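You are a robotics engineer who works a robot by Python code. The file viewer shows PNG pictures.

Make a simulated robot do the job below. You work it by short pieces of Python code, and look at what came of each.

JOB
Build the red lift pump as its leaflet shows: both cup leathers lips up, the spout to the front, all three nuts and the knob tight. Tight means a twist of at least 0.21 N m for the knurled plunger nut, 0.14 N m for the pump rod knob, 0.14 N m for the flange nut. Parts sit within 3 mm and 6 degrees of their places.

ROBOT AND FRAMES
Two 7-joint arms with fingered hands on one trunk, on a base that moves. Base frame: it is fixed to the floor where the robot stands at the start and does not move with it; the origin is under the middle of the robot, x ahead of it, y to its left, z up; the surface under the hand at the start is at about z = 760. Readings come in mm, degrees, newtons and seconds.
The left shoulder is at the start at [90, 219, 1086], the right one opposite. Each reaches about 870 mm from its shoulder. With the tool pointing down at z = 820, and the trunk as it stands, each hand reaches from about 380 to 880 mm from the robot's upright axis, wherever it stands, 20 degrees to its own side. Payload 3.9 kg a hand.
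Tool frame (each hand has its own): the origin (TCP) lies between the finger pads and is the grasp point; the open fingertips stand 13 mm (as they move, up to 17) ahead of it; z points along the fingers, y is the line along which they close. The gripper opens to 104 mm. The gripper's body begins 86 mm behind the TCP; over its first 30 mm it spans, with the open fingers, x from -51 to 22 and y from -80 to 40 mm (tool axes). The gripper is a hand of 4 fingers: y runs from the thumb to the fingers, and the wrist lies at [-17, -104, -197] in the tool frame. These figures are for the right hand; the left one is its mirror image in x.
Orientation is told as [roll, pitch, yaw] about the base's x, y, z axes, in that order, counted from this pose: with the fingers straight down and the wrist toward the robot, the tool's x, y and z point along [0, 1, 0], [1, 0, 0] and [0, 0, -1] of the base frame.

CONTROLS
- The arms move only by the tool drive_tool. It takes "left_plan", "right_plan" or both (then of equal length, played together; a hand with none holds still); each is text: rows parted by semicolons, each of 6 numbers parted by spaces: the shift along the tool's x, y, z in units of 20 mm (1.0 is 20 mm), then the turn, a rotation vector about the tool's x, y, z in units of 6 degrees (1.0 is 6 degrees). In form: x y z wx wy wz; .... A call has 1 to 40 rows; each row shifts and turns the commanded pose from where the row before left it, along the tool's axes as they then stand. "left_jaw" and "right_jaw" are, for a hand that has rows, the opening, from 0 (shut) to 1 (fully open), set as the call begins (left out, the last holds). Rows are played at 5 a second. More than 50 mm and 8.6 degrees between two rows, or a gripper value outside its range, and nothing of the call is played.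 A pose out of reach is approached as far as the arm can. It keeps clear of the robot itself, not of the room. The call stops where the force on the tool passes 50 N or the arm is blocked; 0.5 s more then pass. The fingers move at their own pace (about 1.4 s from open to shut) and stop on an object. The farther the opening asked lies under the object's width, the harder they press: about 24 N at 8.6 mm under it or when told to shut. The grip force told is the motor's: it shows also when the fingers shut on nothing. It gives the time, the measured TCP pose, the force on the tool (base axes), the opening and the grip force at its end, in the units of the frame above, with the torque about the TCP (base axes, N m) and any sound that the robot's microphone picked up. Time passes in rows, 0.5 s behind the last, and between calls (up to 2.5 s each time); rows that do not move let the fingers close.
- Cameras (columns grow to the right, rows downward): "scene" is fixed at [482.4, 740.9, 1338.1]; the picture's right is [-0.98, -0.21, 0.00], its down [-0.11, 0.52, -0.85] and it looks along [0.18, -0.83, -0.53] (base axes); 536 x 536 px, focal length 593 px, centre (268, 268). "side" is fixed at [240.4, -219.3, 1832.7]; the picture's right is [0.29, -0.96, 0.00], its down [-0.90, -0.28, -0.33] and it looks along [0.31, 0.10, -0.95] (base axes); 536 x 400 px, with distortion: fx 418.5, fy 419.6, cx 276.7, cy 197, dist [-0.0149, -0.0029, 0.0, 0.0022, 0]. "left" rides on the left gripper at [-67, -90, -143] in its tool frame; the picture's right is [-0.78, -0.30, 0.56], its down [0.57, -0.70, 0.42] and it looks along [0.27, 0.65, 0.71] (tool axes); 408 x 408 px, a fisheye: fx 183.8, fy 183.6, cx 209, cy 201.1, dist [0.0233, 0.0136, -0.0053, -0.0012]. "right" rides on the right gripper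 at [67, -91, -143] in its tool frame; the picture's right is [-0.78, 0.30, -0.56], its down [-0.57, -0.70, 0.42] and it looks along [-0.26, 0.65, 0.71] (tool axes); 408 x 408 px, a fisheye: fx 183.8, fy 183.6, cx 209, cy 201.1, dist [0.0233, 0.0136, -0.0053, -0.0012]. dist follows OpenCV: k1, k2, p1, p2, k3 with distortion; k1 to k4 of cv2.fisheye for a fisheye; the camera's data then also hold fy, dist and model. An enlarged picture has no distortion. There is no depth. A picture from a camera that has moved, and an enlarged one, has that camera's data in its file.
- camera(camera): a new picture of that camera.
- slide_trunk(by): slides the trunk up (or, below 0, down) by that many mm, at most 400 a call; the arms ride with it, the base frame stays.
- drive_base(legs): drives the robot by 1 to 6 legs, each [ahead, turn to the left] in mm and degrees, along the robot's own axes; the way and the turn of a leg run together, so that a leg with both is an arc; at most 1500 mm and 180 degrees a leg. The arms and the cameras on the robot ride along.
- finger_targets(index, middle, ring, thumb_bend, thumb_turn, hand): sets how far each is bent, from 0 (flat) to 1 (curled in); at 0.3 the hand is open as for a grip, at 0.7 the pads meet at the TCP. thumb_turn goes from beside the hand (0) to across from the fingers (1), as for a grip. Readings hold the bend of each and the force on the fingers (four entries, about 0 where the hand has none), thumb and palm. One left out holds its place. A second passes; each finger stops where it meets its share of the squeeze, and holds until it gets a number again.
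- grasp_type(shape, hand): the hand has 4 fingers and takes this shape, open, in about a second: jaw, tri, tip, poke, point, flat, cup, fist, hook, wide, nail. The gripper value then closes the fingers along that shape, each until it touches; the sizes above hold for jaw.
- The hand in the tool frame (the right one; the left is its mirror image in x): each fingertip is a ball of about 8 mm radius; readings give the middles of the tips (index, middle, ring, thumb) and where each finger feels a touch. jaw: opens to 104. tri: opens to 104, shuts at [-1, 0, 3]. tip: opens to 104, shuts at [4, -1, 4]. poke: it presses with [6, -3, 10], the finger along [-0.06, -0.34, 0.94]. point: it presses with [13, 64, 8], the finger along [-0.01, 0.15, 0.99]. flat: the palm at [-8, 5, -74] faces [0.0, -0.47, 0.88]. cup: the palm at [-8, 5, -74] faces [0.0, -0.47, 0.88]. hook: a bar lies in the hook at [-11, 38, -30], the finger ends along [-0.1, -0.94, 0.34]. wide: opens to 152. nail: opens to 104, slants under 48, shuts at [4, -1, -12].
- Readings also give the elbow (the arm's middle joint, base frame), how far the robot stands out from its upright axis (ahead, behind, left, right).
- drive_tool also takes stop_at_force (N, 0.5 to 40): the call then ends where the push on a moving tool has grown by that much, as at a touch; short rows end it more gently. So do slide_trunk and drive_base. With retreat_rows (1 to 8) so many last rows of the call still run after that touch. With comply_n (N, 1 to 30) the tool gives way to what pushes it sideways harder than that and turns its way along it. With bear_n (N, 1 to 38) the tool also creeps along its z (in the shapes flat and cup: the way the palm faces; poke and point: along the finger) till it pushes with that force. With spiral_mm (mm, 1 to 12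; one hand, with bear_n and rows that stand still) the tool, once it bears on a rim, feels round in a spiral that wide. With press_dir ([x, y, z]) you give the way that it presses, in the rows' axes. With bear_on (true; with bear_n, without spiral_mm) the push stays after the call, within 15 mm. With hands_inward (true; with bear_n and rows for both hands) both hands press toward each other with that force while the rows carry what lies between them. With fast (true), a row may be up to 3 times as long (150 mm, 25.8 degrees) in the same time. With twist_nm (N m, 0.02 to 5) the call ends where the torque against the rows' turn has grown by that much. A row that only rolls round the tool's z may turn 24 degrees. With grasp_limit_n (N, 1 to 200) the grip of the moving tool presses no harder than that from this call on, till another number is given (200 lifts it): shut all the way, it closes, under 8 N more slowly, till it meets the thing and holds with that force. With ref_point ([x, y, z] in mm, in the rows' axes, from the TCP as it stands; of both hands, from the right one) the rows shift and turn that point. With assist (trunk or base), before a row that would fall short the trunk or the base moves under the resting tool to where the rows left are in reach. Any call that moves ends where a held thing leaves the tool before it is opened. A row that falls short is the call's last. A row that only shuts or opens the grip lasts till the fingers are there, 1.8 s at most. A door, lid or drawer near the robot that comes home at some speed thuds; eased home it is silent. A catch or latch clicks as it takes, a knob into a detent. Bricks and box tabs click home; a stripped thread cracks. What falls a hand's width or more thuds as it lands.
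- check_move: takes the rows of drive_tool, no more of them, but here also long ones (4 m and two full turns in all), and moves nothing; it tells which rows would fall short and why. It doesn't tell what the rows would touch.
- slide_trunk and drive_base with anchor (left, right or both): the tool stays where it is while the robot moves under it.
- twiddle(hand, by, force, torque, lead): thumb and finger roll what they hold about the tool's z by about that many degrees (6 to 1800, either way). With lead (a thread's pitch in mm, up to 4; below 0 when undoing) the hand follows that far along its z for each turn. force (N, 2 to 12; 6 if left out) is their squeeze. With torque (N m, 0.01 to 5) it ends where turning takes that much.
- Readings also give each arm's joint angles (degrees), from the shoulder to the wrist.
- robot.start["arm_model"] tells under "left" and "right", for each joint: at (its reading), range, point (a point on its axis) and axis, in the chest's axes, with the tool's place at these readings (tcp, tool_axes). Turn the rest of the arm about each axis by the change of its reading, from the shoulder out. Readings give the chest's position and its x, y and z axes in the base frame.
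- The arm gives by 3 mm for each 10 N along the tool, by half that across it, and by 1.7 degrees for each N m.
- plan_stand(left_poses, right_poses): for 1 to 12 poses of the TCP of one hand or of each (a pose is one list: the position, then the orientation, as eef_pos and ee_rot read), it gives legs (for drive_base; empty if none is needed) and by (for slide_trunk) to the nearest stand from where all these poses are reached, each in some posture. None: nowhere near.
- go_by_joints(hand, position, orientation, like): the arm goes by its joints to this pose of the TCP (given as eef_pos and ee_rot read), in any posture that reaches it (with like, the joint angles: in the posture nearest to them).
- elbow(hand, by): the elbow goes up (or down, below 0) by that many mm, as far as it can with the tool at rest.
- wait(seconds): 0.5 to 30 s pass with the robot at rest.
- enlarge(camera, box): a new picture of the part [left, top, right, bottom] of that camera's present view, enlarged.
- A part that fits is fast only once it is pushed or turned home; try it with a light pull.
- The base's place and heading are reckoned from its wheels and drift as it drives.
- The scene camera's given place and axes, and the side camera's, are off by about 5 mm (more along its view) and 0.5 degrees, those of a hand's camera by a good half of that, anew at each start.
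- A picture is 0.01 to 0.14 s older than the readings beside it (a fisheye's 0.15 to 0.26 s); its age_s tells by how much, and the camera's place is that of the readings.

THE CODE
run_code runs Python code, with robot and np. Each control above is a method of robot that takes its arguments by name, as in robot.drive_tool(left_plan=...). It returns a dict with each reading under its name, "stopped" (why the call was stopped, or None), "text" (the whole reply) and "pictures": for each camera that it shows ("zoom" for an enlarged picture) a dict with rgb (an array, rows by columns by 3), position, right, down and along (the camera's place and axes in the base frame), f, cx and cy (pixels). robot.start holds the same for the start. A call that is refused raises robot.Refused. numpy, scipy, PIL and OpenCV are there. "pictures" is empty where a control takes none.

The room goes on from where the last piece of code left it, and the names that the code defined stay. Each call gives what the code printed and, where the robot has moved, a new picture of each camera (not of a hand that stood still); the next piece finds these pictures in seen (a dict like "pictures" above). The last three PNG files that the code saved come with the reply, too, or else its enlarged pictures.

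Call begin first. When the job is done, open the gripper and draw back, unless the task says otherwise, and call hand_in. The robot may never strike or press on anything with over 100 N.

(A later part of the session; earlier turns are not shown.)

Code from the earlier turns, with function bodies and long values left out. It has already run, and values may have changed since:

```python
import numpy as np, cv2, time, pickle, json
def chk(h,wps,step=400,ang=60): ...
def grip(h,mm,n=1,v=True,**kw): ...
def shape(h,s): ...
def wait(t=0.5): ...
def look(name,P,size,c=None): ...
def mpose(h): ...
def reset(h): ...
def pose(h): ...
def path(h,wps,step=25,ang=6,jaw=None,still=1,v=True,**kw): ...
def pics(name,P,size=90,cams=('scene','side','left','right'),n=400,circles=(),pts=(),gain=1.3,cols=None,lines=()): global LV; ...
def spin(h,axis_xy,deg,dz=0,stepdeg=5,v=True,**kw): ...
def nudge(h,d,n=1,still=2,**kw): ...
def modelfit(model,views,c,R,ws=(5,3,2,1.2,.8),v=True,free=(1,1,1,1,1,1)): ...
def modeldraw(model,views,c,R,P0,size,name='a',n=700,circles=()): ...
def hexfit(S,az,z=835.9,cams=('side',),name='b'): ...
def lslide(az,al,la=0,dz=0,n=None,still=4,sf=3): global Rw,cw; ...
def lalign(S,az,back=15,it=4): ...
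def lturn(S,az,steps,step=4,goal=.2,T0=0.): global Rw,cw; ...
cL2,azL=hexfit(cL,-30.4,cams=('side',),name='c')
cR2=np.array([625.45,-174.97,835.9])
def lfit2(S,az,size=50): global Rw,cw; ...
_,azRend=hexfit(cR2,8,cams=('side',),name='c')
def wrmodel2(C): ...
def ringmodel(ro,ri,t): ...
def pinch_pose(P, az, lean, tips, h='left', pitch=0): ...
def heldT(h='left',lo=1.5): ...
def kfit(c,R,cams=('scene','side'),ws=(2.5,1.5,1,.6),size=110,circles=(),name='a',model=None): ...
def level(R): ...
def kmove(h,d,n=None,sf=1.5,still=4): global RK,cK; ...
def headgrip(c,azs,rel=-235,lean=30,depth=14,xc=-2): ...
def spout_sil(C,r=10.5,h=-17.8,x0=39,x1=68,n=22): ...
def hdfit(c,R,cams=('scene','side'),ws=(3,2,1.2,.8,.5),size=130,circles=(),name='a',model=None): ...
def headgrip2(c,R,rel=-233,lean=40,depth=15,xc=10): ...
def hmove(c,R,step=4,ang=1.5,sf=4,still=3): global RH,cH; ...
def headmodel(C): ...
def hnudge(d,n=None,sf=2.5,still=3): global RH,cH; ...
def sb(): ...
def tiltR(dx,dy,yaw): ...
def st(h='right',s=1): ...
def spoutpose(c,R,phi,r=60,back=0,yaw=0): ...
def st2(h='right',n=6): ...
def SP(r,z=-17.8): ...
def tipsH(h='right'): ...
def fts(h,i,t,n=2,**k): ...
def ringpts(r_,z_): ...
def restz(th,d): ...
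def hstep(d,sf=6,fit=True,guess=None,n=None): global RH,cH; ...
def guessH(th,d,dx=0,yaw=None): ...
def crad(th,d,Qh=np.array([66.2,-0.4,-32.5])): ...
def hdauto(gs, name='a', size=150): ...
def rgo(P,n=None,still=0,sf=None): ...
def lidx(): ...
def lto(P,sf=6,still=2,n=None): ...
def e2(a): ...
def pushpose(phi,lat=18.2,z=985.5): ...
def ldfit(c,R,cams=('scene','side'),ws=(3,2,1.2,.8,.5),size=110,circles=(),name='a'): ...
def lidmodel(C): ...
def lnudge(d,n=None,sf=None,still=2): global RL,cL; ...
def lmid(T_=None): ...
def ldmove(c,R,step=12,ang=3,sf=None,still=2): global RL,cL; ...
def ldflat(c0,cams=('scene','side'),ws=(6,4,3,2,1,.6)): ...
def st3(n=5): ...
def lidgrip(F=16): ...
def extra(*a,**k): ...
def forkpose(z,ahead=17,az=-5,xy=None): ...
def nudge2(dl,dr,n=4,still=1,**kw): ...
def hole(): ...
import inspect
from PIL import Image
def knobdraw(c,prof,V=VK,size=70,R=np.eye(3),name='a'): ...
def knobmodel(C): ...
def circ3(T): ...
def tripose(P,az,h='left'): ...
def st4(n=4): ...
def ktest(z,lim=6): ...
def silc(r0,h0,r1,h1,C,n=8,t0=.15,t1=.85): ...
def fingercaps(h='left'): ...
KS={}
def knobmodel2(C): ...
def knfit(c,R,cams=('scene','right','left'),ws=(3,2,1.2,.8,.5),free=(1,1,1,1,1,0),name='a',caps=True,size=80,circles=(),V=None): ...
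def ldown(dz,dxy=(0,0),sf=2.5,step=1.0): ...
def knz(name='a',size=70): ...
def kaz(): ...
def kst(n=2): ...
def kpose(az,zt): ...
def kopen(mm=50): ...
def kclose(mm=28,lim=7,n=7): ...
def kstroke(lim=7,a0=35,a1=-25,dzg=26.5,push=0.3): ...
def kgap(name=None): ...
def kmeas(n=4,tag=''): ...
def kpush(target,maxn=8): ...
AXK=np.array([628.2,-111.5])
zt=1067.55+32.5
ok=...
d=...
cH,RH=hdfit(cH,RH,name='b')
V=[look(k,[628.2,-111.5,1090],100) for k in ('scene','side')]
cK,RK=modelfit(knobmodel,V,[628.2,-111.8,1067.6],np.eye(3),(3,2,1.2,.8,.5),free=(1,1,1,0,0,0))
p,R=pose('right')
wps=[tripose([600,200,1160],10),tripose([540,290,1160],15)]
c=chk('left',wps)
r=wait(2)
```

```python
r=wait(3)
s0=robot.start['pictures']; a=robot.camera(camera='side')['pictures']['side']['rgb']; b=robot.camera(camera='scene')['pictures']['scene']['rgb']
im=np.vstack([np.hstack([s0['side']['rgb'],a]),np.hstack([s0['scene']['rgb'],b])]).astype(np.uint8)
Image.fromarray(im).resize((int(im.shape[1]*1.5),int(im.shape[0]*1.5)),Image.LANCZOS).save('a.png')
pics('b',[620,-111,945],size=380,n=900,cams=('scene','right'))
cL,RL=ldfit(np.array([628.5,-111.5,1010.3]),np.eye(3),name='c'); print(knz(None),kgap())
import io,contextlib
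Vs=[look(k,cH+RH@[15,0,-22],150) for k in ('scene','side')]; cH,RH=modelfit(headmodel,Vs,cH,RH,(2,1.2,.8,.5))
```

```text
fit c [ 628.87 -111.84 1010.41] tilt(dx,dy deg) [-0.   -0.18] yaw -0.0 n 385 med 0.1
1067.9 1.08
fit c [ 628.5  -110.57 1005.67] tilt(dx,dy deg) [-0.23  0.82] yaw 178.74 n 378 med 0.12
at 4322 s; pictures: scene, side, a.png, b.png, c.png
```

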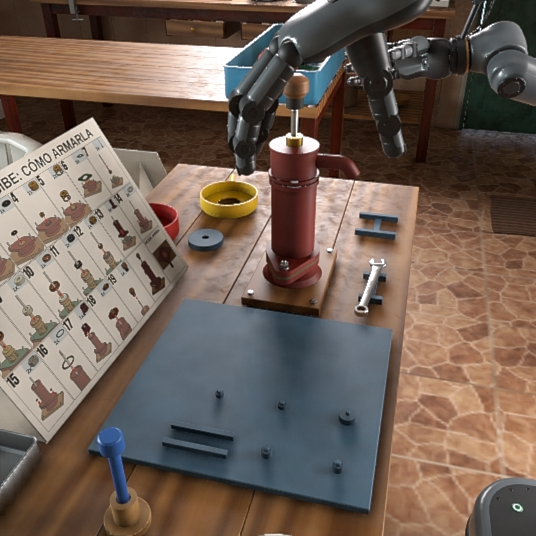

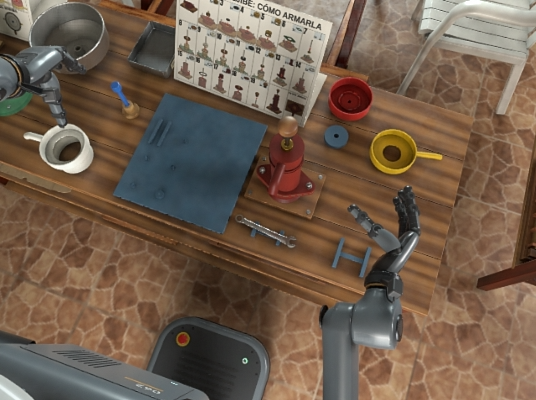

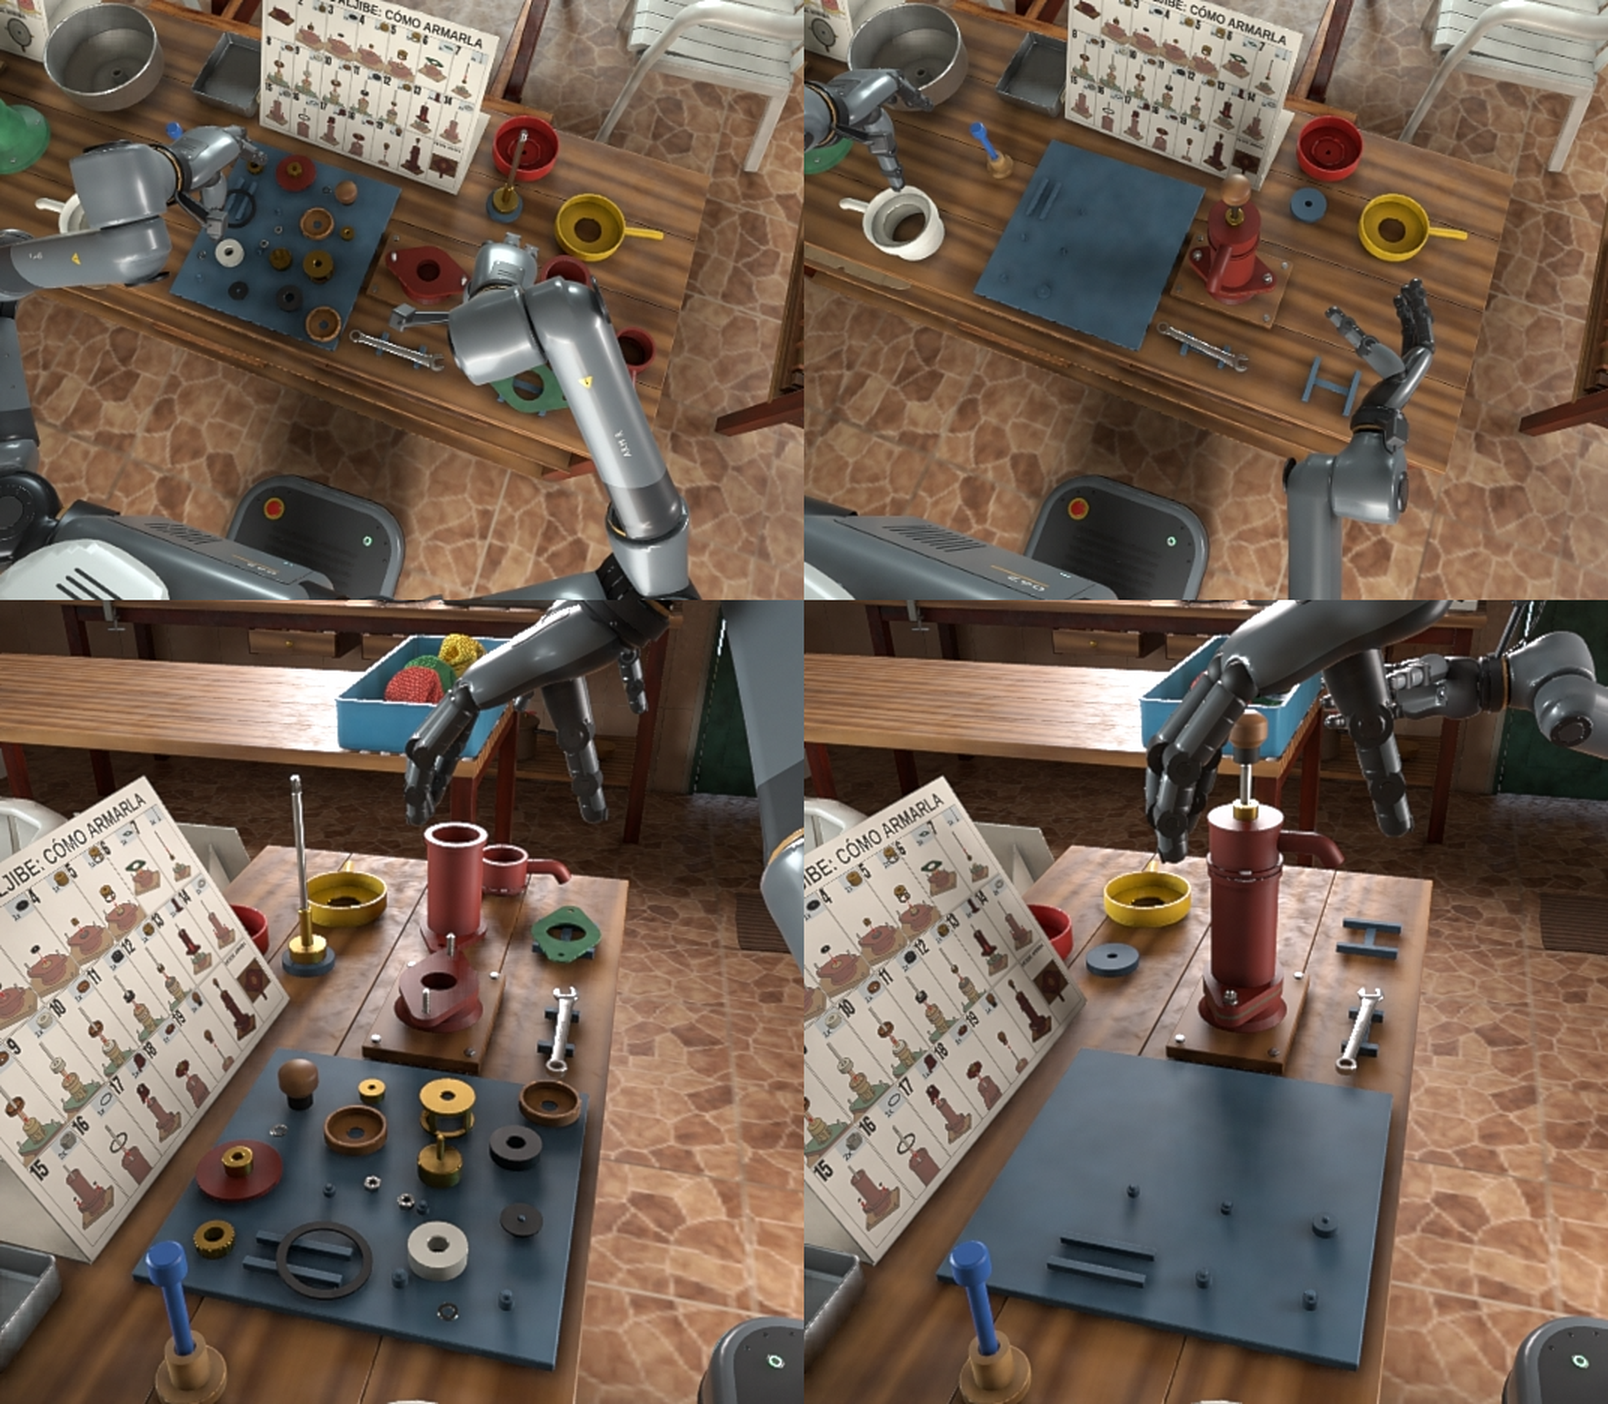

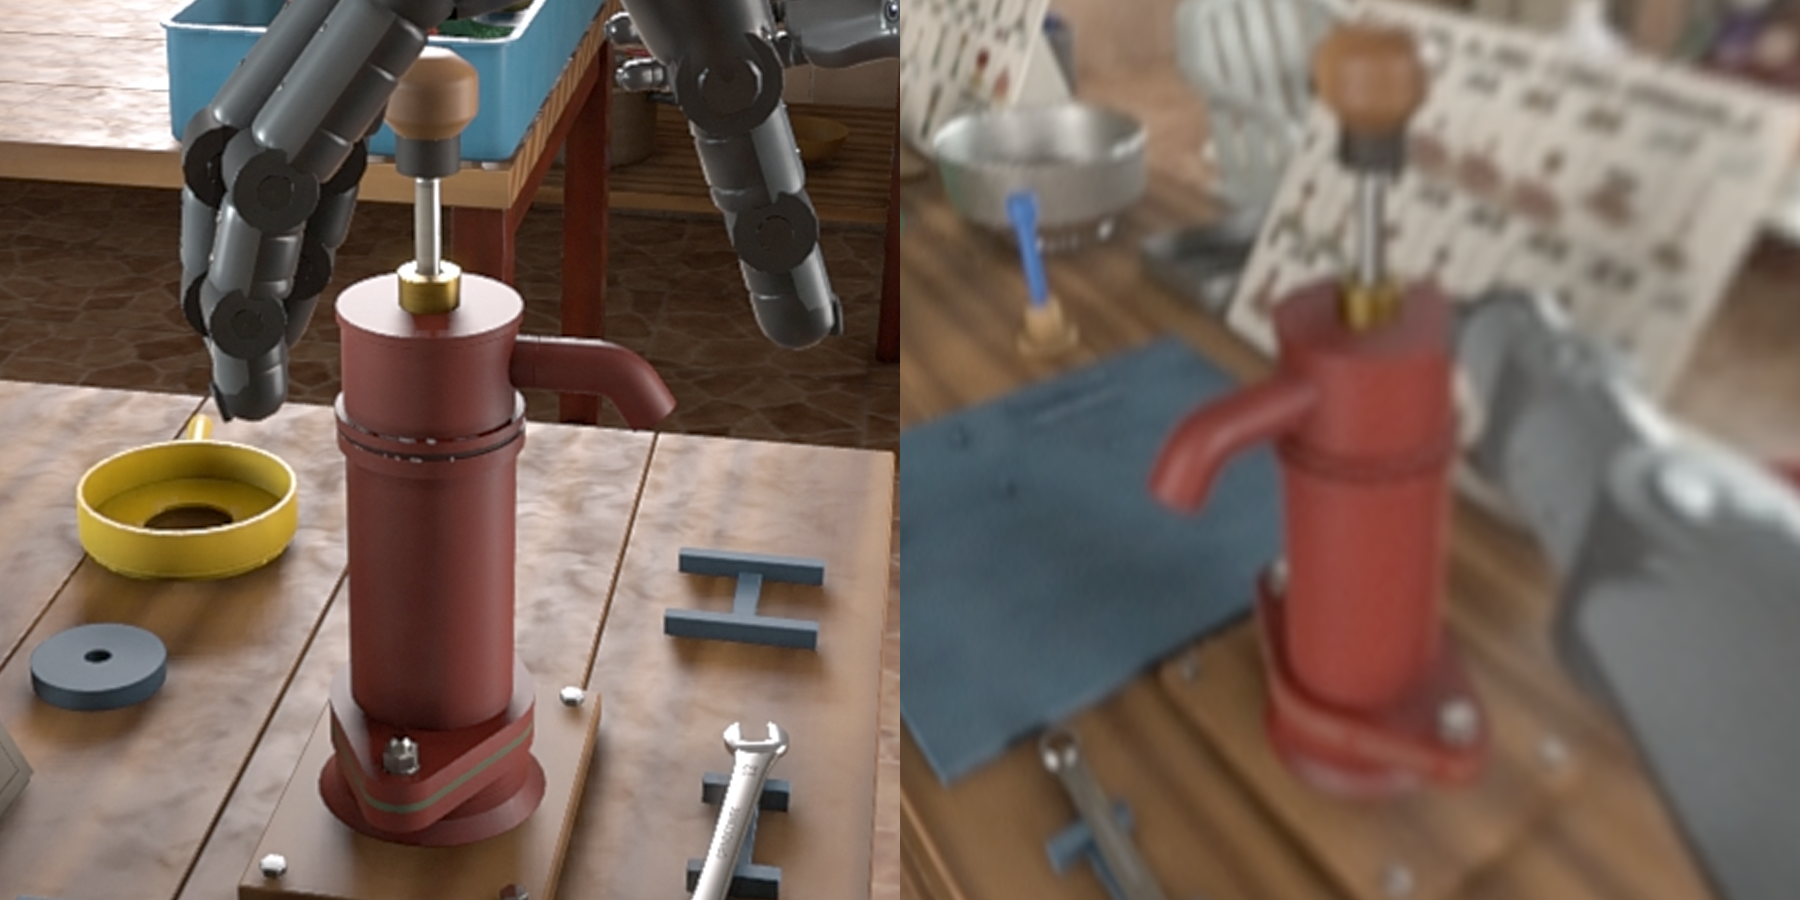

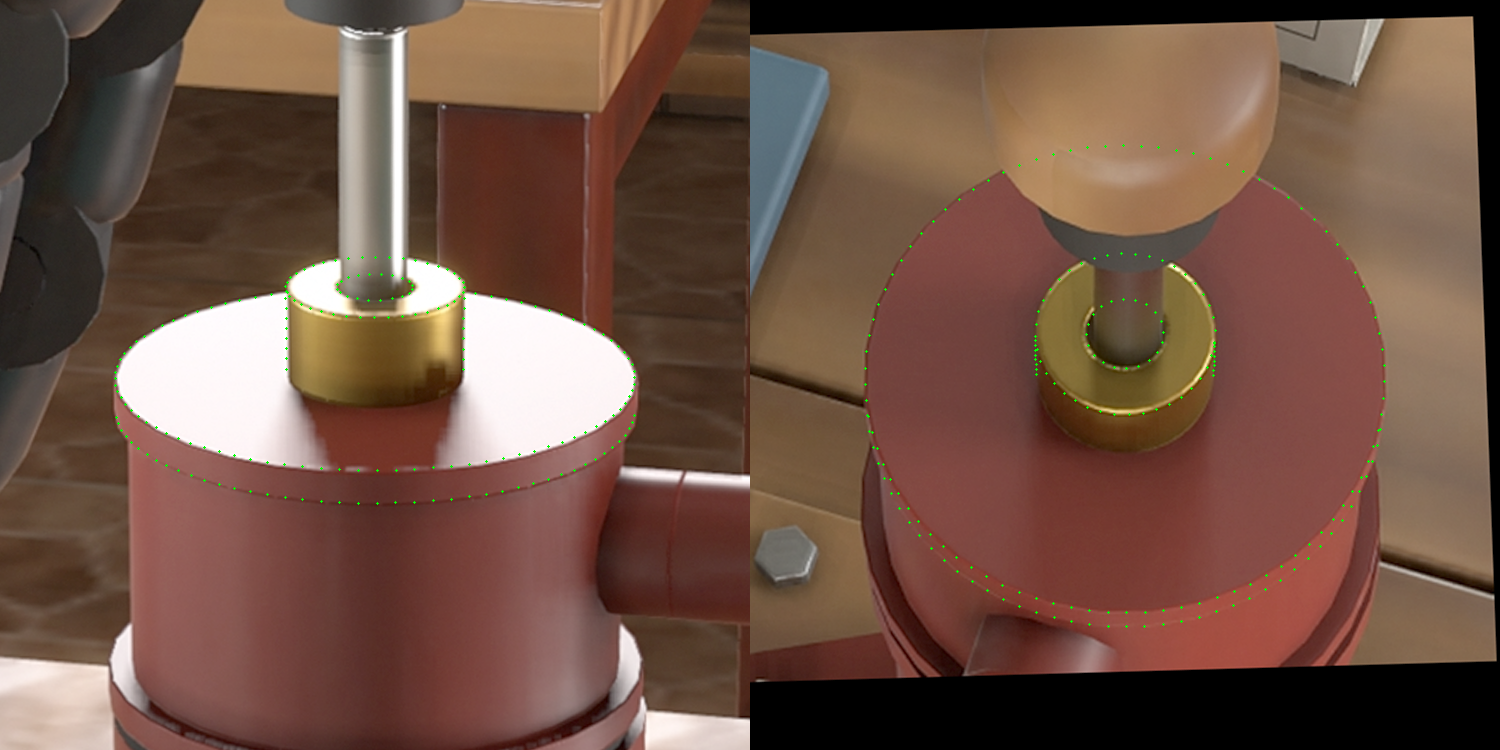

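Request:
hand_in()

```text
Handed in.
```

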